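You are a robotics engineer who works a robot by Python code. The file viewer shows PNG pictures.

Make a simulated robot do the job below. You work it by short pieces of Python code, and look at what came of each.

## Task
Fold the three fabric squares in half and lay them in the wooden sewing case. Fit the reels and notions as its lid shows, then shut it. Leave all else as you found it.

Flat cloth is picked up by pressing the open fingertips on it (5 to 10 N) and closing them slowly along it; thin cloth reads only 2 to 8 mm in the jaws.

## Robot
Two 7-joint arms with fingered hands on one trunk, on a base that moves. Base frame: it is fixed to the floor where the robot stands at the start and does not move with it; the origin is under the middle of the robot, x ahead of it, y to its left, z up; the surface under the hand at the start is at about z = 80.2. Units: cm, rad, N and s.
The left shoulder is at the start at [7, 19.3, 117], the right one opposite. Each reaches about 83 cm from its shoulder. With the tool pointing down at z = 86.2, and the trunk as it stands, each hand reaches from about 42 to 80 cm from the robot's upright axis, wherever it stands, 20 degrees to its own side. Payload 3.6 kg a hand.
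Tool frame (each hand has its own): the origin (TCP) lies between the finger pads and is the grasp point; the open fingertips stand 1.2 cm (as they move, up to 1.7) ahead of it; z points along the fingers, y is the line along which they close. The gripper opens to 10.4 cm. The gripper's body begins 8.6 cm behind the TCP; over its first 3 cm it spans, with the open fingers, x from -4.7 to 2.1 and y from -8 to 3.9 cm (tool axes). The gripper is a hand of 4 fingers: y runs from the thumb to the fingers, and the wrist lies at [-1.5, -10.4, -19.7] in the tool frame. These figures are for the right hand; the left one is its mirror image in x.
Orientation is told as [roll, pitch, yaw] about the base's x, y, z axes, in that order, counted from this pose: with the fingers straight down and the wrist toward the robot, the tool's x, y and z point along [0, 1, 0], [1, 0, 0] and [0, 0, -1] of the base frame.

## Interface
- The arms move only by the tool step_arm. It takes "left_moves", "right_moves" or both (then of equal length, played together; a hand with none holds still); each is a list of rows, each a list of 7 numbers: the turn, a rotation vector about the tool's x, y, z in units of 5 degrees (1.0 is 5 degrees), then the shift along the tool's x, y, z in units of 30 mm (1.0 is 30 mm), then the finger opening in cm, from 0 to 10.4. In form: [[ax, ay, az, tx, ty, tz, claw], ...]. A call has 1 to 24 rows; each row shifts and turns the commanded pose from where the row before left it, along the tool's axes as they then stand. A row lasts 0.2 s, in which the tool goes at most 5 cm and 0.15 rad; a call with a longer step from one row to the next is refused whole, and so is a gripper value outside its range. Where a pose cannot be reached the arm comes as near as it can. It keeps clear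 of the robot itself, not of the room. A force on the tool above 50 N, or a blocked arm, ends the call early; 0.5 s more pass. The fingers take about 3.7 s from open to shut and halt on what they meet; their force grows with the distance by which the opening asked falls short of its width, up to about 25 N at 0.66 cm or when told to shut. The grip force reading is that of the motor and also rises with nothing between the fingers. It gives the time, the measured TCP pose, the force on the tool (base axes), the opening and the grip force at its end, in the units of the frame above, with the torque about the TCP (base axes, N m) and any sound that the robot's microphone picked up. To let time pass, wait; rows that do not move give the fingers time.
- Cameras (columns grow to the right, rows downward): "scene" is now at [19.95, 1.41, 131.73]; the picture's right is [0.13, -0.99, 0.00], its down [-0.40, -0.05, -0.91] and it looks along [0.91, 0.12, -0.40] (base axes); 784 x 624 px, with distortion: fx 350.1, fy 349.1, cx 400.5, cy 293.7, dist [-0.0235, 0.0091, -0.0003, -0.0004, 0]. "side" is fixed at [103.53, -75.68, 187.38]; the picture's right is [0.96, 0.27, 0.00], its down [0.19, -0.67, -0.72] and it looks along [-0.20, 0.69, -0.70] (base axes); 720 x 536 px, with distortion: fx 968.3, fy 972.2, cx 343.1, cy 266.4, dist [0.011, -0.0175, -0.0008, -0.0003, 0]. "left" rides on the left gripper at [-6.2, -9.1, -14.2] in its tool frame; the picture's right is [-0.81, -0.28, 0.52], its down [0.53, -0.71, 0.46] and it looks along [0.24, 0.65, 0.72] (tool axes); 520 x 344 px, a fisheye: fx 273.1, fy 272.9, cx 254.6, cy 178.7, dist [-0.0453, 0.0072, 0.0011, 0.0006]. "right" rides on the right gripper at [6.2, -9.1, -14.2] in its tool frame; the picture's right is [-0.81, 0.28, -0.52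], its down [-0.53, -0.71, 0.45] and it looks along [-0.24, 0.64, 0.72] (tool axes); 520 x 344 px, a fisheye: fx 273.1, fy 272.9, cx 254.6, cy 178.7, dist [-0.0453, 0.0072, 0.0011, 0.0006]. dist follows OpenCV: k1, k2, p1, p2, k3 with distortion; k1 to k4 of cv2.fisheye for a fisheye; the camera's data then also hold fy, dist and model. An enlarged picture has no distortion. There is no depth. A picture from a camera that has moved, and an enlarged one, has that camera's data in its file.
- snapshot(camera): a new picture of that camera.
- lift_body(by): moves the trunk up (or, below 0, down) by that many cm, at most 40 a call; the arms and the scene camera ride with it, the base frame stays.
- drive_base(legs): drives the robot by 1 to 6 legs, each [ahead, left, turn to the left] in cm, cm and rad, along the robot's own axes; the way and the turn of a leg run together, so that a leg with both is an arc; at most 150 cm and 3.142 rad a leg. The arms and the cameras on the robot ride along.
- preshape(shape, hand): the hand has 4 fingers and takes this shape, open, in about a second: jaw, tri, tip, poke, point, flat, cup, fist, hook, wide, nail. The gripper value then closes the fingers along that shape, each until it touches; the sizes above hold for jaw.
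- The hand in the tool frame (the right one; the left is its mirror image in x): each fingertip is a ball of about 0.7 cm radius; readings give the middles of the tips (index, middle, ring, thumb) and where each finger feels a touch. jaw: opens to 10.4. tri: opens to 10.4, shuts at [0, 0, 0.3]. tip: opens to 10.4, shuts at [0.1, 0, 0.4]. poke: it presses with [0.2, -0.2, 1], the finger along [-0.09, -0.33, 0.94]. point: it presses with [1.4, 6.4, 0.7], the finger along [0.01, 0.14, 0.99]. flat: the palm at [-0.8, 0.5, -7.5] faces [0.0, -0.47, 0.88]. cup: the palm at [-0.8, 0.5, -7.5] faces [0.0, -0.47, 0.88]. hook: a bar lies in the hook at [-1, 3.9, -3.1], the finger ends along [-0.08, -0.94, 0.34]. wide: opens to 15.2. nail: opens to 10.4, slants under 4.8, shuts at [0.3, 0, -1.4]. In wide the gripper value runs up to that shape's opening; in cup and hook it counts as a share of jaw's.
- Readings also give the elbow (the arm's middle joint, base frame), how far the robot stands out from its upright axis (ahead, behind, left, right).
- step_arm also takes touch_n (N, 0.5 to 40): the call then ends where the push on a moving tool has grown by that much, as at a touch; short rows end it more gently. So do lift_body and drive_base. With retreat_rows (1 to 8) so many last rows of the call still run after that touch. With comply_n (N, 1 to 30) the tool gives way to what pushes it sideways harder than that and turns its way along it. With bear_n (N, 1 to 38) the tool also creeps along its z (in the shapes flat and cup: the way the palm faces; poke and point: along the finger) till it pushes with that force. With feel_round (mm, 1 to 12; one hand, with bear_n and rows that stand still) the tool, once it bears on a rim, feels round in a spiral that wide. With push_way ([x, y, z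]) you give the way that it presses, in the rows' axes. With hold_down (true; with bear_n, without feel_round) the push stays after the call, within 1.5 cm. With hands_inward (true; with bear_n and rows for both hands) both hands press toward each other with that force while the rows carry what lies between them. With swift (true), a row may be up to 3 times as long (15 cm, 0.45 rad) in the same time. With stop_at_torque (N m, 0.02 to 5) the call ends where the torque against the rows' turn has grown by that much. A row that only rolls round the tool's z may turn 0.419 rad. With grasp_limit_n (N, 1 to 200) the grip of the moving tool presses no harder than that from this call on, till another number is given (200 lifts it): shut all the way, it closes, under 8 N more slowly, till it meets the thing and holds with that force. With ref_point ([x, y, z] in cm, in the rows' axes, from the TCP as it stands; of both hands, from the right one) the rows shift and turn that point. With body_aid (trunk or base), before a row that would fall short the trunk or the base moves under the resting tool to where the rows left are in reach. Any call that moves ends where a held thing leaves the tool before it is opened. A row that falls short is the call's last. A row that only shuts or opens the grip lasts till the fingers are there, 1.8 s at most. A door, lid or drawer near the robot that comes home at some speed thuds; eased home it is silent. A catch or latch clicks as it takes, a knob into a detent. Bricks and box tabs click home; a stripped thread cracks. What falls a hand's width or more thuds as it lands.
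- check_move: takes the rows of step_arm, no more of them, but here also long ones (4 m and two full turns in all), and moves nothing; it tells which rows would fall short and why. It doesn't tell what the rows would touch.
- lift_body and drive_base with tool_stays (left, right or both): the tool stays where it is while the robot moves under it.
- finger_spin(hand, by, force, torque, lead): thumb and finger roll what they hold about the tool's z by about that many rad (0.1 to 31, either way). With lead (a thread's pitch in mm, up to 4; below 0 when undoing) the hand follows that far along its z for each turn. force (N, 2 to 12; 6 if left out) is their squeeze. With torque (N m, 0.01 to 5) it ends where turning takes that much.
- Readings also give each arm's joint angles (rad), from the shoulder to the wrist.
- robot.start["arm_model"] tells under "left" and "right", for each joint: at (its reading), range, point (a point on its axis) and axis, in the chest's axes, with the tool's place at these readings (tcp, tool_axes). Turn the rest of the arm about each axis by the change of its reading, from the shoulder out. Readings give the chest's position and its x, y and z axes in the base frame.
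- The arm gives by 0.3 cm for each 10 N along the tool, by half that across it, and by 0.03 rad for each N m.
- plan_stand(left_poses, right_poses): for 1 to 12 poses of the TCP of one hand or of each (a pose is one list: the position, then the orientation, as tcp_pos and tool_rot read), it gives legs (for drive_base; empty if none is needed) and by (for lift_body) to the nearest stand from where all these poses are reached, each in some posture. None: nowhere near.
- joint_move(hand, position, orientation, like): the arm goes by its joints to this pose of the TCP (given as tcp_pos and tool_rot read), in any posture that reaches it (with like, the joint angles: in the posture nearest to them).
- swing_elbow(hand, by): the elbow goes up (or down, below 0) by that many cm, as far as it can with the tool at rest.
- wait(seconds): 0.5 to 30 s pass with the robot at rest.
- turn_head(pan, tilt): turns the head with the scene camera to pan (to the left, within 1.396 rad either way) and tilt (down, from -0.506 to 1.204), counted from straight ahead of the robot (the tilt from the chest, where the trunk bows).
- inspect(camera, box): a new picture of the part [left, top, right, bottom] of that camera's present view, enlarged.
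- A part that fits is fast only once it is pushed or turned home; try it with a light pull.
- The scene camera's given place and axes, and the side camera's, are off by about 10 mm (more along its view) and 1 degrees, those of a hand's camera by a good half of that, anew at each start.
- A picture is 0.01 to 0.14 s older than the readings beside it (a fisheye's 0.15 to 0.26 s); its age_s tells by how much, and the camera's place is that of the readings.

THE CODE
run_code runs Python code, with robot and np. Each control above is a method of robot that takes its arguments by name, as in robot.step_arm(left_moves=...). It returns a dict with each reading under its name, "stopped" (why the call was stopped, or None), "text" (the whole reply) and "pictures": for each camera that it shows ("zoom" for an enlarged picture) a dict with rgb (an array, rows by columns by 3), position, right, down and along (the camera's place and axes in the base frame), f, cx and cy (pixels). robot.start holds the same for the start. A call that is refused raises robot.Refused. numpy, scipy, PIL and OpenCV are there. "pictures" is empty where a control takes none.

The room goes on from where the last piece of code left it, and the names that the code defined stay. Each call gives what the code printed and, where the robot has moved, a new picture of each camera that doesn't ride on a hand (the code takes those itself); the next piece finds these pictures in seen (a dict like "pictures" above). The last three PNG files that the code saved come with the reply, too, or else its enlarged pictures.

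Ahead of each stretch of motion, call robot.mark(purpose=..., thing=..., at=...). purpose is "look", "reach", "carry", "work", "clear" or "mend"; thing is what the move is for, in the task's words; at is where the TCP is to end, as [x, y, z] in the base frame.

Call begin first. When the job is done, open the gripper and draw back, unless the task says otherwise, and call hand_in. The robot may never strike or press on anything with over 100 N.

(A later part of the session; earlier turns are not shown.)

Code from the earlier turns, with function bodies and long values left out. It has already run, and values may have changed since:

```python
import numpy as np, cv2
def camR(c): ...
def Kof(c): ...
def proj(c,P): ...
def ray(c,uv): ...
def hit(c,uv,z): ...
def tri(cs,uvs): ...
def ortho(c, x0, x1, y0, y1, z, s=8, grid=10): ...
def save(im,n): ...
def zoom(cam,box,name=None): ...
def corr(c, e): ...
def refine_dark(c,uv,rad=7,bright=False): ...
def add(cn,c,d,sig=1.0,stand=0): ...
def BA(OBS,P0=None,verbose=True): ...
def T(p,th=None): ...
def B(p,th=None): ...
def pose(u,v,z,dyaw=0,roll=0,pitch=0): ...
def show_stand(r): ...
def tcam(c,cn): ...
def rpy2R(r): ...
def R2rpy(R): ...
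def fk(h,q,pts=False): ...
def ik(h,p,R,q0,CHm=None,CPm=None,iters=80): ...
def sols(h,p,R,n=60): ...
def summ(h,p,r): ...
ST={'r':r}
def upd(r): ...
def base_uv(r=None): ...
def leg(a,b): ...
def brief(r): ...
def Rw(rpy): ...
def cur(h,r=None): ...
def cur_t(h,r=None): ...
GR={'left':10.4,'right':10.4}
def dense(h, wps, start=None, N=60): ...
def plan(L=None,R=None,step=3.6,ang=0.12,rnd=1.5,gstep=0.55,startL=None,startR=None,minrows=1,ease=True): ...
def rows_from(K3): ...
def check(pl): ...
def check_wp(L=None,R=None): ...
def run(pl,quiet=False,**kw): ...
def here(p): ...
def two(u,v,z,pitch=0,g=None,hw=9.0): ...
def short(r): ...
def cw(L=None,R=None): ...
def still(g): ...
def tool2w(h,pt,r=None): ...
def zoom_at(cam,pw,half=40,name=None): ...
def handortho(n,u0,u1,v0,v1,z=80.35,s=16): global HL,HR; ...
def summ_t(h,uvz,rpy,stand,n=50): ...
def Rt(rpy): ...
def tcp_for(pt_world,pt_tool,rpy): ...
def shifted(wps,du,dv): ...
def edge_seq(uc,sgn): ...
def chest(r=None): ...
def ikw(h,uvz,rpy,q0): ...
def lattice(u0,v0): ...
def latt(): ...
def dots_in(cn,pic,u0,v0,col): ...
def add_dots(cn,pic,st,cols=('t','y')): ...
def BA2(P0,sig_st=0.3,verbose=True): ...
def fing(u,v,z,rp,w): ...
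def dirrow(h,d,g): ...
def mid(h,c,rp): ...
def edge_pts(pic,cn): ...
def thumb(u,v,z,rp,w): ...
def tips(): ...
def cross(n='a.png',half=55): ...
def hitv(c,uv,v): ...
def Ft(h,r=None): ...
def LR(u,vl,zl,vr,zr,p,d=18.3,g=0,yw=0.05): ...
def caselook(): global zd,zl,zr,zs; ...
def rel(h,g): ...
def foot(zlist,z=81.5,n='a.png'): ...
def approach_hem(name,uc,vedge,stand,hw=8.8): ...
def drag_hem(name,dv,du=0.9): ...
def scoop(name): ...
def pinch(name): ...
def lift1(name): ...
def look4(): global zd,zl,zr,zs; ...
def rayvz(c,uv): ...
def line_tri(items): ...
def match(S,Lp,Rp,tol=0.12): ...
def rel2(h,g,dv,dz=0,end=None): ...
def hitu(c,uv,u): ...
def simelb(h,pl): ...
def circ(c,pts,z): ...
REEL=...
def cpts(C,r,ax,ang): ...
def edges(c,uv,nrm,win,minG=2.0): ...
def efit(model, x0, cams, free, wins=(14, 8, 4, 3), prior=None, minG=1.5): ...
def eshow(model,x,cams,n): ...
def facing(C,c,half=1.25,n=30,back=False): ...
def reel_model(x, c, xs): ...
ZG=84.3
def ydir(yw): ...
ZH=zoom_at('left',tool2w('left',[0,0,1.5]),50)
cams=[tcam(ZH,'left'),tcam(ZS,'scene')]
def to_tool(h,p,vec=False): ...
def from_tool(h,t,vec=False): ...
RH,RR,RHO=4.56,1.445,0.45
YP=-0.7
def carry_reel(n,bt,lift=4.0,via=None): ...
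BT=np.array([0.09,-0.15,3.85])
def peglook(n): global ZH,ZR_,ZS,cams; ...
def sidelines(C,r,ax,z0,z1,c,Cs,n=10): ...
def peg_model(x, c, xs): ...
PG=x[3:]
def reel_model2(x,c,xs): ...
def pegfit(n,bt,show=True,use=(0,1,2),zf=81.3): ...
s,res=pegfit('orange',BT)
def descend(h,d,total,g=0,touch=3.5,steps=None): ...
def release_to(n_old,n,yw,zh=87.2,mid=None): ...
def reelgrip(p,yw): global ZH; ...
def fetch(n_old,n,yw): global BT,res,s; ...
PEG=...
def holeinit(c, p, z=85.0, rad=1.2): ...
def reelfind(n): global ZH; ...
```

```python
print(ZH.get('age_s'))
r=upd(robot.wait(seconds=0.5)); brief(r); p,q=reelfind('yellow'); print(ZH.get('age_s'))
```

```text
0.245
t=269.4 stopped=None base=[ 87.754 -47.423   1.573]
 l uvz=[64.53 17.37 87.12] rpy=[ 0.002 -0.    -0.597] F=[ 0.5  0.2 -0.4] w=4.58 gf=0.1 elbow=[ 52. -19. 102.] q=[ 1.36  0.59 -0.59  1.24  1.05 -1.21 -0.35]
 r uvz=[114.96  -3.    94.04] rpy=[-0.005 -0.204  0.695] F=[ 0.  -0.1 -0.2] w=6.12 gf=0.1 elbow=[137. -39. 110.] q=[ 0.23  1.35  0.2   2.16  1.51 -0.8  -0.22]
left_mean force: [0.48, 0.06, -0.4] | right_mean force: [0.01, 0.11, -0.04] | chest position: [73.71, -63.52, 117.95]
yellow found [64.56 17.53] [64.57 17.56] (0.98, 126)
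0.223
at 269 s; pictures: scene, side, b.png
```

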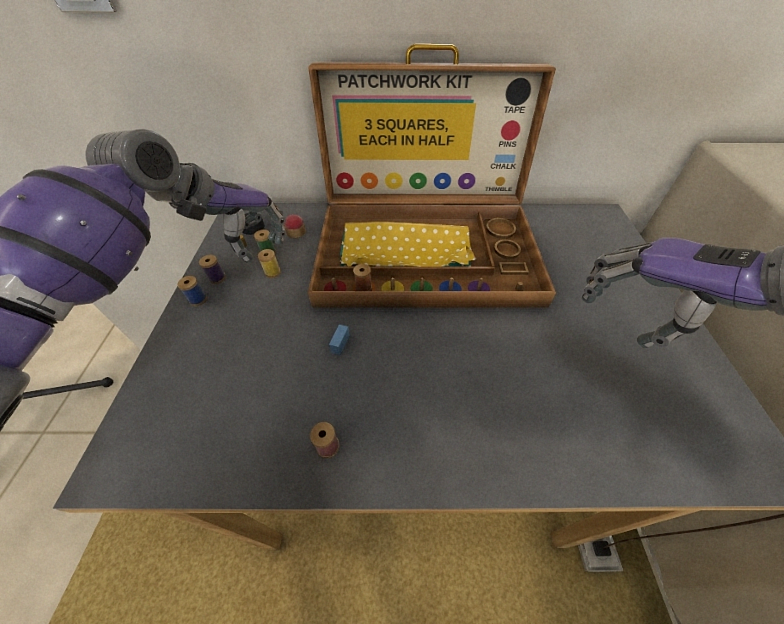

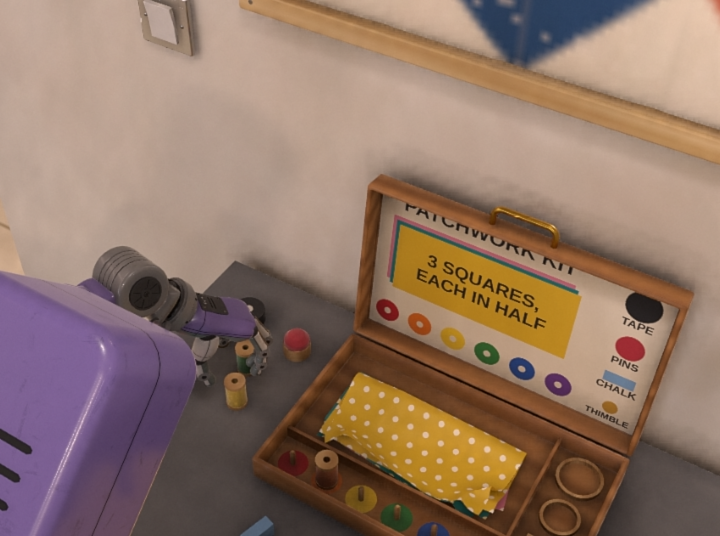

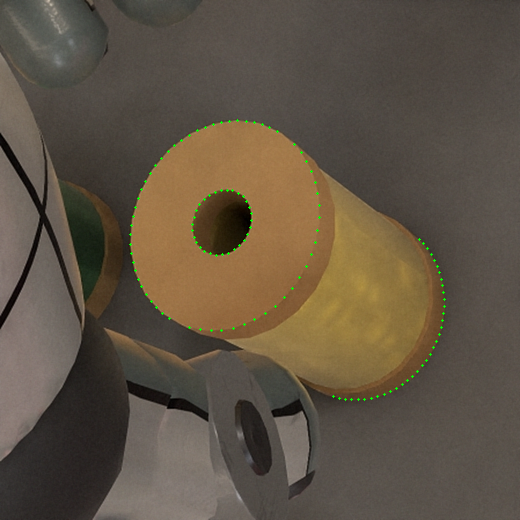

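```python
REEL.update(red=(79.21,-13.92),green=(62.34,23.17),blue=(53.01,10.81),purple=(54.63,16.04))
def carry_reel(n,bt,lift=4.0):
    p,rp=cur_t('left'); q=np.array(PEG[n]); tgt=tcp_for(np.r_[q,86.0],bt,(0,0,YP))
    robot.mark(purpose='carry',thing=n+' reel',at=list(B(tgt-[0,0,4.7])))
    d=tgt-p; d[2]=0; dn=d/np.linalg.norm(d)
    W=[(p+[0,0,lift],None,0),(np.r_[(p+dn*2.0)[:2],91.2],(0,0,rp[2]+(YP-rp[2])*0.08),0),(np.r_[(tgt-dn*2.0)[:2],91.4],(0,0,rp[2]+(YP-rp[2])*0.95),0),(tgt,(0,0,YP),0)]
    pl=plan(W,None,step=3.0,rnd=0.8); pl[0]['left']+=[still(0)]*2; c=robot.check_move(left_moves=pl[0]['left'][:24])
    if 'short' in c['text']: short(c); return None
    return run(pl)
BT,ok=reelgrip(p,-0.6)
if ok:
    r=carry_reel('yellow',BT); peglook('yellow'); s,res=pegfit('yellow',BT)
```

```text
t=272.8 stopped=None base=[ 87.754 -47.423   1.573]
 l uvz=[64.62 17.72 84.38] rpy=[-0.005 -0.004 -0.597] F=[ 0.3 -0.   0.1] w=2.12 gf=6.6 elbow=[ 53. -19. 101.] q=[ 1.34  0.56 -0.59  1.17  1.05 -1.15 -0.4 ]
 r uvz=[114.96  -3.    94.04] rpy=[-0.005 -0.204  0.695] F=[0.2 0.1 0. ] w=6.12 gf=0.1 elbow=[137. -39. 110.] q=[ 0.23  1.35  0.2   2.16  1.51 -0.8  -0.22]
left_mean force: [0.43, -0.06, 0.01] | left_touch: [[-0.63, 1.23, 0.35], [0.56, 1.21, 0.37], -, [0.01, -1.5, 0.28]] | right_mean force: [0.0, 0.09, -0.11] | left joints allow a turn about the tool's z of: [0.698, -2.269] | chest position: [73.72, -63.52, 117.95]
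in hand: top [-0.04 -0.12 -0.62] bottom [-0.04 -0.16  3.94] tilt [-0.002  0.006] (0.87, 119)
t=275.8 stopped=None base=[ 87.754 -47.423   1.573]
 l uvz=[87.3  12.96 89.9 ] rpy=[-0.     0.004 -0.7  ] F=[ 0.5  0.  -0.3] w=2.06 gf=8.4 elbow=[ 62. -15. 100.] q=[ 1.42  0.28 -0.79  1.47  0.78 -1.33  0.08]
 r uvz=[114.96  -3.    94.04] rpy=[-0.005 -0.204  0.695] F=[-0.   0.1 -0.2] w=6.12 gf=0.1 elbow=[137. -39. 110.] q=[ 0.23  1.35  0.19  2.16  1.51 -0.79 -0.22]
left_mean force: [0.78, -0.13, -0.34] | left_touch: [[-0.54, 1.11, 0.42], [0.62, 1.22, 0.34], -, [0.07, -1.36, 0.31]] | right_mean force: [0.07, 0.0, -0.06] | left joints allow a turn about the tool's z of: [1.222, -2.094] | chest position: [73.71, -63.53, 118.01]
 cam 0 bottom [87.23 12.66 85.96] tilt [0.006 0.034] (0.88, 124) peg [87.21 12.82] (0.93, 73) delta [ 0.02 -0.17] slope [-0.05 -0.55]
 cam 1 bottom [87.28 12.72 85.96] tilt [0.003 0.043] (0.92, 124) peg [87.25 12.89] (0.88, 83) delta [ 0.03 -0.17] slope [ 0.03 -0.99]
 cam 2 bottom [86.95 13.1  85.96] tilt [0.012 0.027] (0.71, 128) peg [87.03 13.14] (0.89, 65) delta [-0.08 -0.04] slope [ 1.49 -1.4 ]
 offset [ 0.022 -0.204 -0.078] resid [ 0.01  0.   -0.01  0.03 -0.01 -0.04 -0.02]
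at 276 s; pictures: scene, side, c.png, a.png
```

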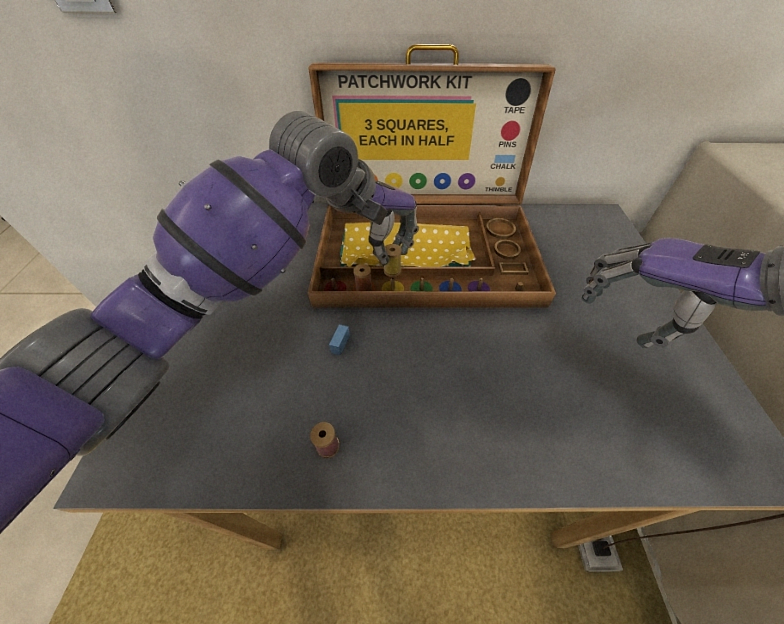

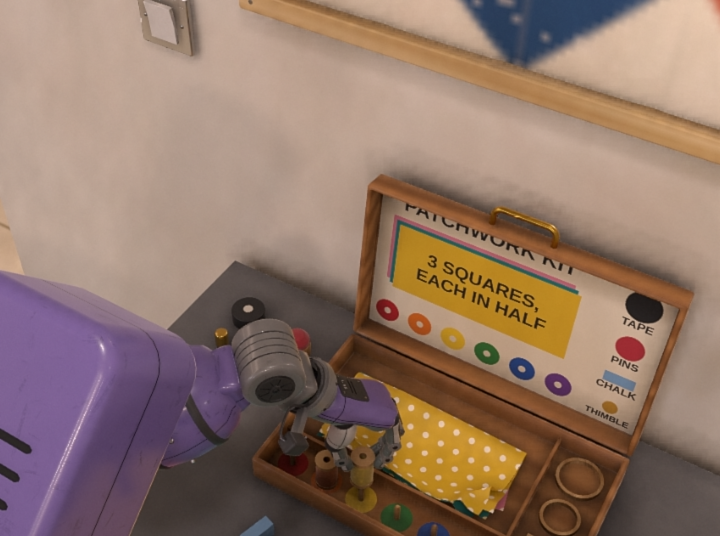

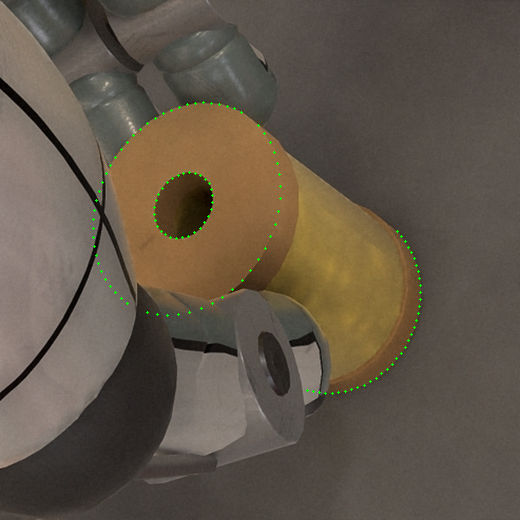

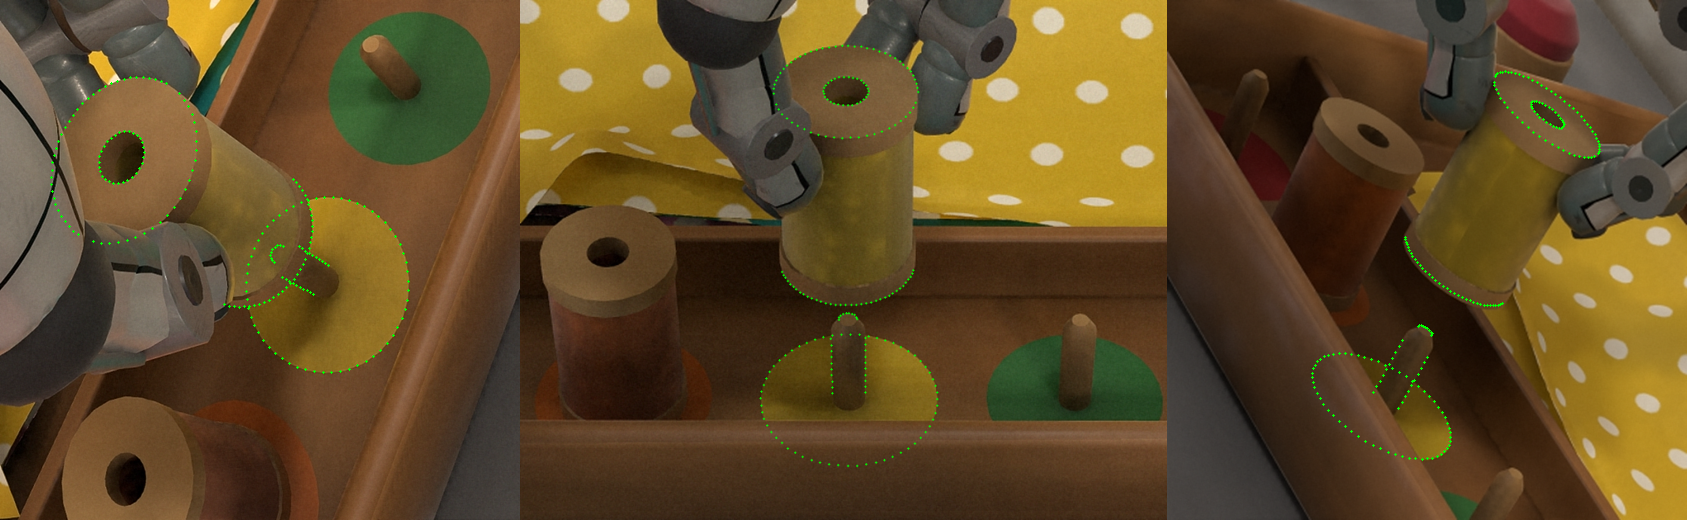

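```python
def seat(n):
    # offset from the two steep cameras, a little less than all of it where the reel leans
    dl=np.mean([res[i][2][:2]-res[i][1][:2] for i in(0,1)],0)+res[0][0][3:5]*0.8
    tot=from_tool('left',BT)[2]-81.27
    r=descend('left',-dl,tot); zb=from_tool('left',BT)[2]; print('corr',np.round(-dl,2),'bottom z',round(zb,2)); return zb<81.5
def fetch(n_old,n,yw):
    global BT,s,res,ZH
    p,rp=cur_t('left'); t=np.r_[np.array(REEL[n])+0.08*ydir(yw),ZG]
    d=t-p; d[2]=0; dn=d/np.linalg.norm(d)
    W=[(p+[0,0,2.6],None,3.6),(np.r_[(p+dn*2.5)[:2],89.3],(0,0,rp[2]+(yw-rp[2])*0.12),4.2),(np.r_[(t-dn*2.0)[:2],89.3],(0,0,rp[2]+(yw-rp[2])*0.97),4.6),(t+[0,0,3.0],(0,0,yw),4.6)]
    GR['left']=3.4; pl=plan(W,None,step=3.0,rnd=0.7); c=robot.check_move(left_moves=pl[0]['left'][:24])
    if 'short' in c['text']: short(c); return False
    robot.mark(purpose='clear',thing=n_old+' reel',at=list(B(p+[0,0,3])))
    r=upd(robot.step_arm(left_moves=[still(3.4)]))
    robot.mark(purpose='reach',thing=n+' reel',at=list(B(t)))
    r=run(plan(W,None,step=3.0,rnd=0.7),quiet=True)
    if r['stopped']: brief(r); return False
    BT,ok=reelgrip(np.array(REEL[n])-0.02*ydir(yw),yw)
    if not ok: return False
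    r=carry_reel(n,BT)
    if r is None or r['stopped']: return False
    peglook(n); s,res=pegfit(n,BT); return True
if seat('yellow'): print(fetch('yellow','green',-0.5))
```

```text
t=278.2 stopped=None base=[ 87.754 -47.423   1.573]
 l uvz=[87.29 13.09 85.29] rpy=[-0.     0.004 -0.7  ] F=[ 0.1 -0.5  1.2] w=2.06 gf=7.7 elbow=[ 62. -16.  99.] q=[ 1.35  0.27 -0.81  1.41  0.75 -1.22  0.04]
 r uvz=[114.96  -3.01  94.05] rpy=[-0.005 -0.204  0.695] F=[0.1 0.  0. ] w=6.12 gf=0.1 elbow=[137. -39. 110.] q=[ 0.23  1.35  0.19  2.16  1.51 -0.79 -0.22]
left_touch: [[-0.69, 1.19, 0.31], [0.48, 1.23, 0.48], -, [-0.04, -1.49, 0.31]] | left joints allow a turn about the tool's z of: [1.047, -2.094] | chest position: [73.71, -63.54, 118.01]
corr [-0.03  0.14] bottom z 81.35
t=285.5 stopped=None base=[ 87.754 -47.423   1.573]
 l uvz=[62.39 23.29 84.27] rpy=[ 0.002 -0.005 -0.497] F=[ 0.1 -0.2  0.2] w=2.17 gf=7.7 elbow=[ 57. -14. 104.] q=[ 1.53  0.42 -0.6   0.73  1.03 -1.05 -0.54]
 r uvz=[114.96  -3.    94.04] rpy=[-0.005 -0.204  0.695] F=[0.1 0.1 0. ] w=6.12 gf=0.0 elbow=[137. -39. 110.] q=[ 0.23  1.35  0.19  2.16  1.51 -0.79 -0.22]
left_mean force: [0.19, -0.19, 0.11] | left_touch: [[-0.75, 1.32, 0.36], [0.66, 1.27, 0.33], -, [-0.1, -1.46, 0.34]] | right_mean force: [0.14, -0.05, -0.04] | left joints allow a turn about the tool's z of: [0.175, -1.571] | chest position: [73.71, -63.53, 118.02]
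in hand: top [-0.05 -0.02 -0.73] bottom [ 0.07 -0.08  3.83] tilt [ 0.029 -0.006] (0.87, 119)
t=289.0 stopped=None base=[ 87.754 -47.423   1.573]
 l uvz=[92.48 12.98 89.82] rpy=[ 0.     0.005 -0.698] F=[ 0.2  0.1 -0.2] w=2.15 gf=7.6 elbow=[ 65. -14. 101.] q=[ 1.46  0.17 -0.86  1.38  0.74 -1.3   0.15]
 r uvz=[114.95  -3.    94.04] rpy=[-0.005 -0.204  0.695] F=[ 0.1 -0.2  0.1] w=6.12 gf=0.1 elbow=[137. -39. 110.] q=[ 0.23  1.35  0.2   2.16  1.51 -0.8  -0.22]
left_mean force: [0.19, -0.07, -0.34] | left_touch: [[-0.68, 1.27, 0.35], [0.61, 1.21, 0.4], -, [-0.14, -1.4, 0.26]] | right_mean force: [0.14, -0.13, 0.04] | left joints allow a turn about the tool's z of: [1.047, -1.92] | chest position: [73.71, -63.52, 117.95]
 cam 0 bottom [92.38 12.9  85.99] tilt [ 0.023 -0.004] (0.86, 123) peg [92.33 12.85] (0.9, 78) delta [0.05 0.06] slope [-0.05 -0.57]
 cam 1 bottom [92.43 12.97 85.99] tilt [0.022 0.004] (0.93, 118) peg [92.35 12.91] (0.92, 78) delta [0.07 0.07] slope [-0.1 -1. ]
 cam 2 bottom [92.16 13.35 85.99] tilt [ 0.028 -0.01 ] (0.72, 127) peg [92.21 13.14] (0.87, 62) delta [-0.06  0.21] slope [ 1.24 -1.42]
 offset [ 0.059  0.005 -0.105] resid [ 0.01  0.01 -0.    0.03 -0.01 -0.04 -0.03]
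True
at 289 s; pictures: scene, side, c.png, a.png
```

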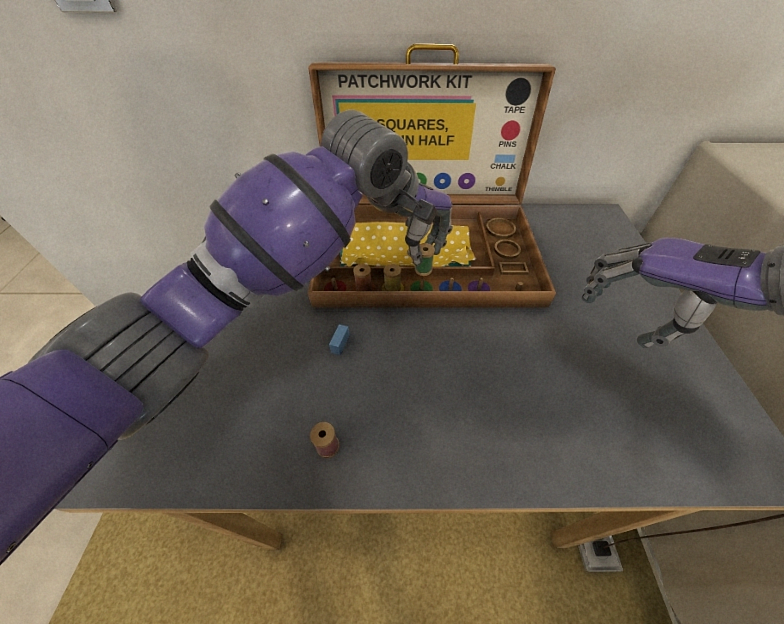

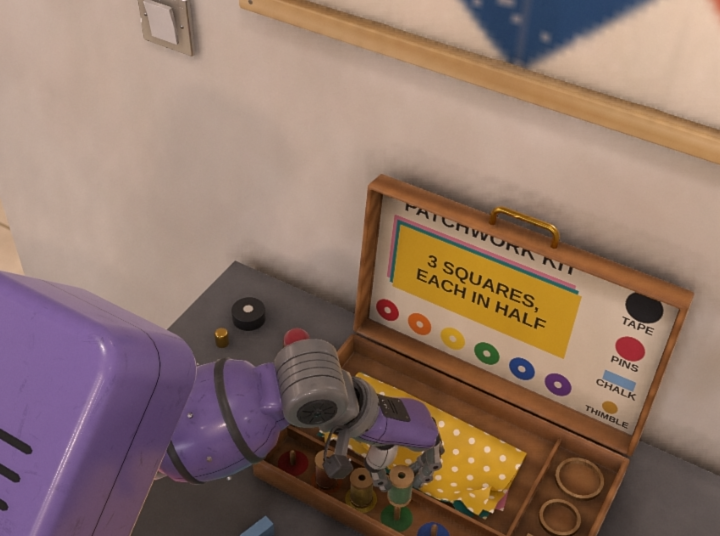

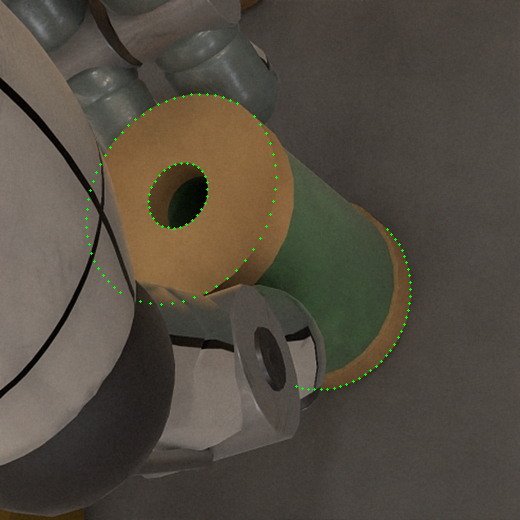

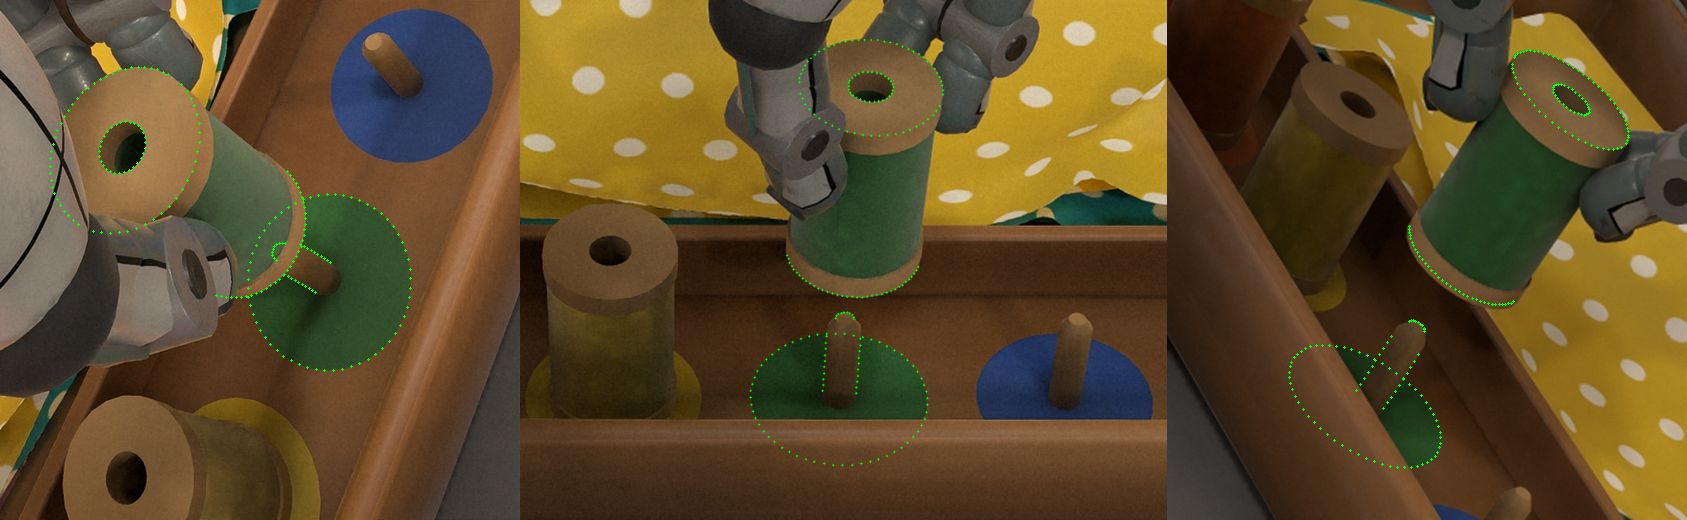

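```python
PEG.update(blue=(97.43,12.88),purple=(102.52,12.9),red=(77.02,12.84))
if seat('green'): print(fetch('green','purple',-0.85))
```

```text
t=291.4 stopped=None base=[ 87.754 -47.423   1.573]
 l uvz=[92.36 12.99 85.15] rpy=[-0.002  0.005 -0.698] F=[ 0.3 -0.2  1.6] w=2.12 gf=8.0 elbow=[ 65. -15.  99.] q=[ 1.4   0.16 -0.88  1.33  0.7  -1.2   0.12]
 r uvz=[114.96  -3.01  94.05] rpy=[-0.005 -0.204  0.695] F=[ 0.1 -0.1  0.1] w=6.12 gf=0.0 elbow=[137. -39. 110.] q=[ 0.23  1.35  0.2   2.16  1.51 -0.8  -0.22]
left_touch: [[-0.64, 1.35, 0.4], [0.73, 1.18, 0.46], -, [-0.17, -1.46, 0.39]] | left joints allow a turn about the tool's z of: [1.047, -1.745] | chest position: [73.71, -63.53, 117.96]
corr [-0.08 -0.06] bottom z 81.32
t=300.0 stopped=None base=[ 87.754 -47.423   1.573]
 l uvz=[54.64 16.13 84.35] rpy=[ 0.005  0.    -0.855] F=[-0.2  0.5  0.5] w=2.12 gf=6.5 elbow=[ 51. -18. 104.] q=[ 1.44  0.64 -0.54  0.84  1.34 -1.27 -1.02]
 r uvz=[114.96  -3.    94.04] rpy=[-0.005 -0.204  0.695] F=[0.1 0.  0. ] w=6.12 gf=0.0 elbow=[137. -39. 110.] q=[ 0.23  1.35  0.19  2.16  1.51 -0.79 -0.22]
left_mean force: [0.2, 0.3, 0.17] | left_touch: [[-0.66, 0.98, 0.4], [0.78, 1.11, 0.37], -, [0.09, -1.59, 0.33]] | right_mean force: [0.17, -0.08, 0.04] | left joints allow a turn about the tool's z of: [0.175, -2.618] | chest position: [73.71, -63.54, 118.04]
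in hand: top [ 0.03 -0.19 -0.65] bottom [ 0.19 -0.    3.9 ] tilt [-0.005 -0.057] (0.66, 117)
False
at 300 s; pictures: scene, side, c.png
```

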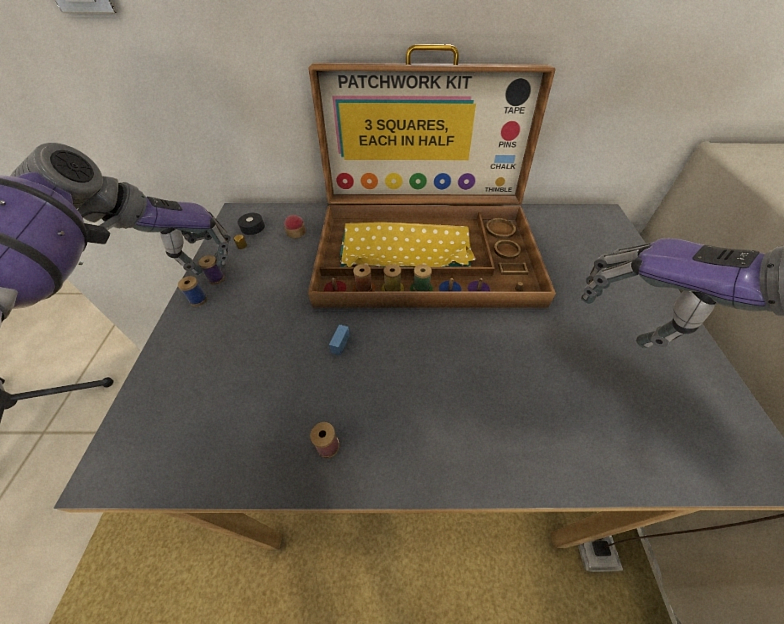

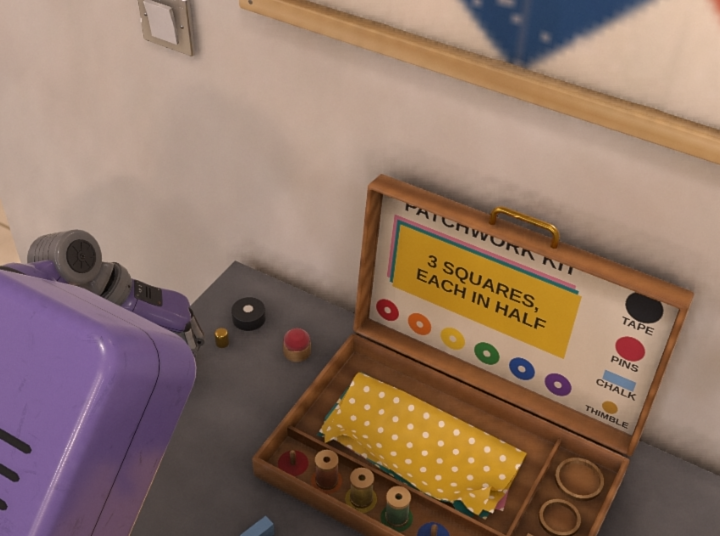

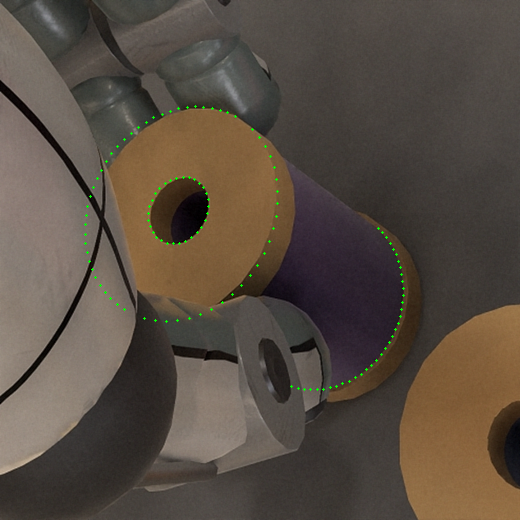

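```python
def top_model(x,c,xs): return reel_model(x,c,xs)[:3]
def reel_model3(x,c,xs):
    ax=np.array([x[3],x[4],1.]); ax/=np.linalg.norm(ax); Cb=x[:3]-ax*x[5]
    return reel_model(x,c,xs)+[cpts(Cb+ax*0.42,1.36,ax,facing(xs[:3],c,1.2,30))]
def fitreel(c,top,ax=(0,0)):
    x,q=efit(top_model,[*top,ax[0],ax[1],RH,RR,RHO],[c],[0,1],wins=(16,8,4)); best=None
    for d in[(0,0),(0.03,0),(-0.03,0),(0,0.03),(0,-0.03)]:
        x1=x.copy(); x1[3:5]+=d; x1,q=efit(reel_model3,x1,[c],[0,1,3,4],wins=(6,4,3))
        sc=q[0]*q[1]
        if best is None or sc>best[0]: best=(sc,x1,q)
    return best[1],best[2]
def inhand():
    global ZH
    ZH=zoom_at('left',tool2w('left',[0,0,1.5]),50); c=tcam(ZH,'left')
    x,q=fitreel(c,[*from_tool('left',[0.0,-0.09,0])[:2],85.0])
    ax=np.array([x[3],x[4],1]); bt=to_tool('left',x[:3]-ax/np.linalg.norm(ax)*RH); print('in hand: top',np.round(to_tool('left',x[:3]),2),'bottom',np.round(bt,2),'tilt',np.round(x[3:5],3),q)
    eshow(reel_model3,x,[c],'c.png'); return bt,(q[0]>0.65 and np.abs(x[3:5]).max()<0.05 and 1.9<ST['r']['left_grip_width']<2.6)
def reelgrip(p,yw):
    p=p+0.06*ydir(yw)
    r=run(plan([(np.r_[p,ZG],(0,0,yw),4.0)],None,step=1.3,rnd=0),quiet=True)
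    r=upd(robot.step_arm(left_moves=[still(0)],grasp_limit_n=8)); GR['left']=0; brief(r)
    return inhand()
def pegfit(n,bt,show=True,use=(0,1,2),zf=81.3):
    Cb=from_tool('left',bt); Ct=from_tool('left',np.array([0.0,-0.09,bt[2]-RH])); ax=(Ct-Cb)/RH
    A=[];b=[];res=[]; a0=ax[:2]
    for i in use:
        c=cams[i]; w=(14,8,5,3) if i==0 else (18,10,6,3); off0=np.array([[0,0],[0.04,0.06],[-0.15,0.3]][i])
        xr,q1=fitreel(c,Ct+np.r_[off0,0],a0)
        if i==0: a0=xr[3:5]
        a=np.array([xr[3],xr[4],1]); a/=np.linalg.norm(a); bot=xr[:3]-a*RH
        xp,q2=efit(peg_model,[*(np.array(PEG[n])+off0),zf,*PG],[c],[0,1],wins=w)
        d=bot-c['position']; sl=d[:2]/d[2]; dl=bot[:2]-xp[:2]
        print(' cam',i,'bottom',np.round(bot,2),'tilt',np.round(xr[3:5],3),q1,'peg',np.round(xp[:2],2),q2,'delta',np.round(dl,2),'slope',np.round(sl,2))
        wt=1.0 if i==0 else 0.7
        A+=[np.array([1,0,sl[0]])*wt,np.array([0,1,sl[1]])*wt]; b+=list(dl*wt); res.append((xr,xp,bot))
    A.append([0,0,0.25]); b.append(0)
    s=np.linalg.lstsq(np.array(A),np.array(b),rcond=None)[0]; print(' offset',np.round(s,3),'resid',np.round(np.array(A)@s-b,2))
    ims=[]
    for i,(xr,xp,_) in zip(use,res):
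        c=cams[i]; im=c['rgb'].copy()
        for cv in reel_model3(xr,c,xr)+peg_model(xp,c,xp):
            for p in proj(c,cv): cv2.circle(im,(int(round(p[0])),int(round(p[1]))),1,(0,255,0),-1)
        ims.append(cv2.resize(im,None,fx=520/im.shape[0],fy=520/im.shape[0],interpolation=cv2.INTER_AREA))
    save(np.hstack(ims),'a.png')
    return s,res
BT,ok=inhand()
if ok:
    r=carry_reel('purple',BT); peglook('purple'); s,res=pegfit('purple',BT)
```

```text
in hand: top [ 0.02 -0.2  -0.65] bottom [-0.02 -0.31  3.91] tilt [0.015 0.018] (0.92, 150)
t=304.5 stopped=None base=[ 87.754 -47.423   1.573]
 l uvz=[102.67  13.23  90.2 ] rpy=[-0.003 -0.004 -0.705] F=[ 0.2  0.3 -0.3] w=2.06 gf=8.8 elbow=[ 73. -12. 105.] q=[ 1.61 -0.06 -1.04  1.1   0.74 -1.18  0.26]
 r uvz=[114.95  -3.    94.04] rpy=[-0.005 -0.204  0.695] F=[0.3 0.3 0. ] w=6.12 gf=0.0 elbow=[137. -39. 110.] q=[ 0.23  1.35  0.19  2.16  1.51 -0.79 -0.22]
left_mean force: [0.48, 0.18, -0.6] | left_touch: [[-0.59, 0.97, 0.4], [0.8, 1.12, 0.38], -, [0.23, -1.6, 0.27]] | right_mean force: [0.24, -0.26, -0.02] | left joints allow a turn about the tool's z of: [0.698, -1.222] | chest position: [73.71, -63.54, 118.04]
 cam 0 bottom [102.48  13.03  86.29] tilt [-0.003  0.02 ] (0.9, 148) peg [102.54  12.86] (0.91, 79) delta [-0.06  0.17] slope [-0.06 -0.56]
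 cam 1 bottom [102.5   13.08  86.29] tilt [0.003 0.032] (0.74, 142) peg [102.55  12.93] (0.84, 86) delta [-0.05  0.15] slope [-0.34 -1.01]
 cam 2 bottom [102.41  13.42  86.29] tilt [-0.009  0.022] (0.72, 156) peg [102.49  13.15] (0.92, 62) delta [-0.08  0.27] slope [ 0.76 -1.44]
 offset [-0.059  0.144 -0.054] resid [ 0.    0.    0.01  0.03 -0.01 -0.04 -0.01]
at 305 s; pictures: scene, side, c.png, a.png
```

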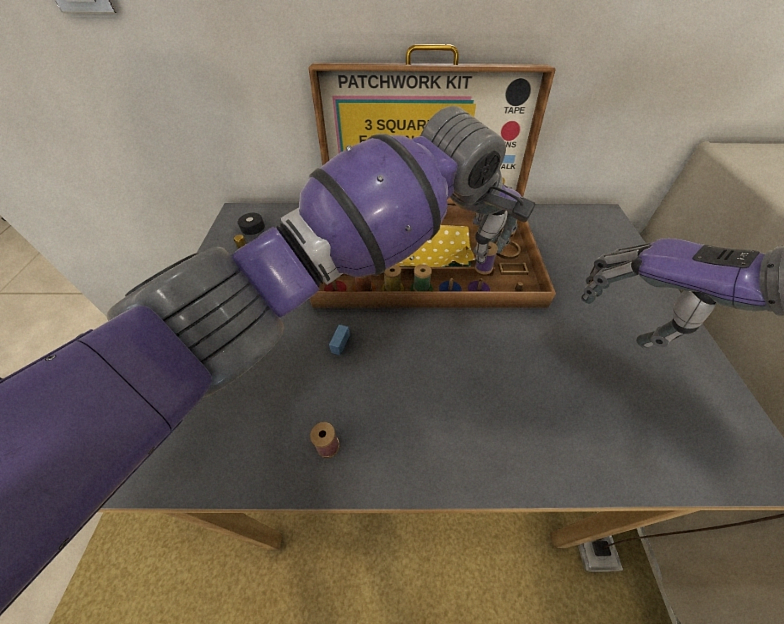

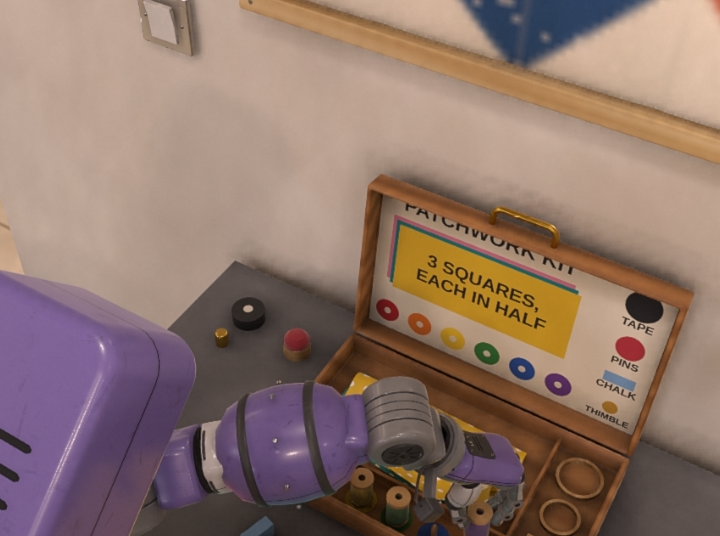

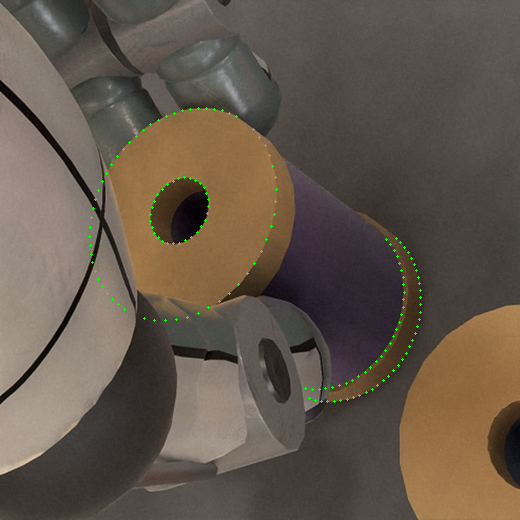

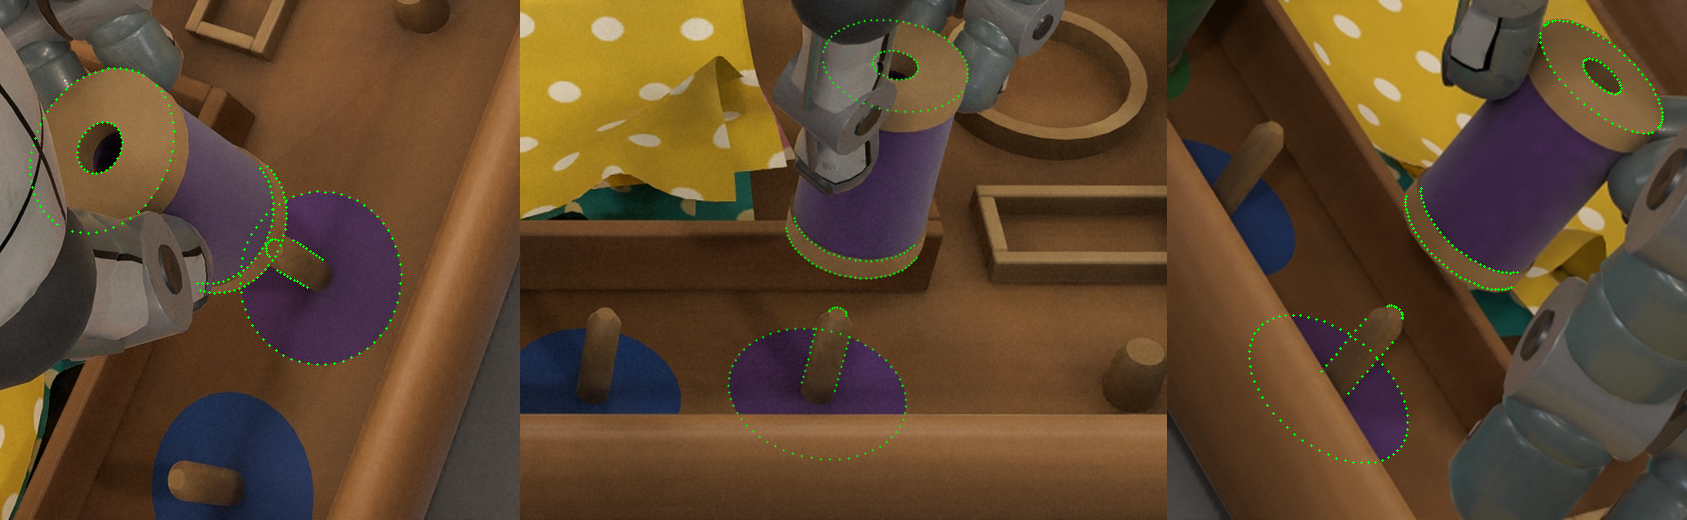

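```python
if seat('purple'): print(fetch('purple','blue',-0.5))
```

```text
t=307.2 stopped=None base=[ 87.754 -47.423   1.573]
 l uvz=[102.75  13.01  85.24] rpy=[-0.009  0.002 -0.698] F=[ 0.3 -0.1  1.5] w=1.97 gf=7.8 elbow=[ 72. -12. 105.] q=[ 1.64 -0.03 -1.26  1.04  0.85 -1.    0.35]
 r uvz=[114.97  -3.02  94.05] rpy=[-0.005 -0.204  0.695] F=[ 0.1 -0.2  0. ] w=6.12 gf=0.0 elbow=[137. -39. 110.] q=[ 0.23  1.35  0.19  2.16  1.51 -0.79 -0.22]
left_touch: [[-0.66, 1.02, 0.34], [0.69, 1.09, 0.47], -, [0.23, -1.55, 0.39]] | left joints allow a turn about the tool's z of: [0.698, -1.047] | chest position: [73.71, -63.56, 118.05]
corr [ 0.06 -0.18] bottom z 81.33
t=315.8 stopped=None base=[ 87.754 -47.423   1.573]
 l uvz=[52.99 10.83 84.31] rpy=[ 0.005  0.    -0.503] F=[-0.   0.1  0. ] w=2.23 gf=6.4 elbow=[ 42. -26. 108.] q=[ 1.4   1.06 -1.02  1.39  1.47 -0.85 -0.34]
 r uvz=[114.96  -3.    94.04] rpy=[-0.005 -0.204  0.695] F=[0.5 0.  0. ] w=6.12 gf=0.0 elbow=[137. -39. 110.] q=[ 0.23  1.35  0.19  2.16  1.51 -0.79 -0.22]
left_mean force: [0.1, 0.39, 0.02] | left_touch: [[-0.56, 1.33, 0.43], [0.6, 1.42, 0.4], -, [0.04, -1.37, 0.27]] | right_mean force: [0.26, -0.33, -0.08] | left joints allow a turn about the tool's z of: [1.047, -2.793] | chest position: [73.71, -63.55, 118.1]
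in hand: top [-0.06  0.12 -0.69] bottom [ 0.04 -0.05  3.87] tilt [0.042 0.021] (0.92, 150)
t=320.4 stopped=None base=[ 87.754 -47.423   1.573]
 l uvz=[97.45 13.09 89.78] rpy=[-0.003  0.    -0.693] F=[-0.   0.1 -0.3] w=2.12 gf=8.3 elbow=[ 66. -11. 107.] q=[ 1.69  0.15 -1.24  1.27  0.92 -1.1   0.37]
 r uvz=[114.96  -3.    94.04] rpy=[-0.005 -0.204  0.695] F=[0.4 0.1 0. ] w=6.12 gf=0.0 elbow=[137. -39. 110.] q=[ 0.23  1.35  0.19  2.16  1.51 -0.79 -0.22]
left_mean force: [0.19, 0.31, -0.52] | left_touch: [[-0.59, 1.31, 0.4], [0.44, 1.42, 0.42], -, [-0.06, -1.33, 0.4]] | right_mean force: [0.34, -0.16, -0.06] | left joints allow a turn about the tool's z of: [0.873, -1.571] | chest position: [73.71, -63.54, 118.06]
 cam 0 bottom [97.6  13.03 85.92] tilt [-0.024  0.008] (0.89, 152) peg [97.33 12.84] (0.88, 82) delta [0.27 0.19] slope [-0.06 -0.57]
 cam 1 bottom [97.64 13.11 85.92] tilt [-0.023  0.017] (0.81, 141) peg [97.45 12.9 ] (0.88, 81) delta [0.18 0.2 ] slope [-0.22 -1.  ]
 cam 2 bottom [97.56 13.45 85.92] tilt [-0.029  0.012] (0.65, 154) peg [97.35 13.15] (0.92, 60) delta [0.21 0.3 ] slope [ 0.98 -1.42]
 offset [ 0.242  0.172 -0.053] resid [-0.03  0.01  0.05  0.02 -0.01 -0.04 -0.01]
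True
at 320 s; pictures: scene, side, c.png, a.png
```

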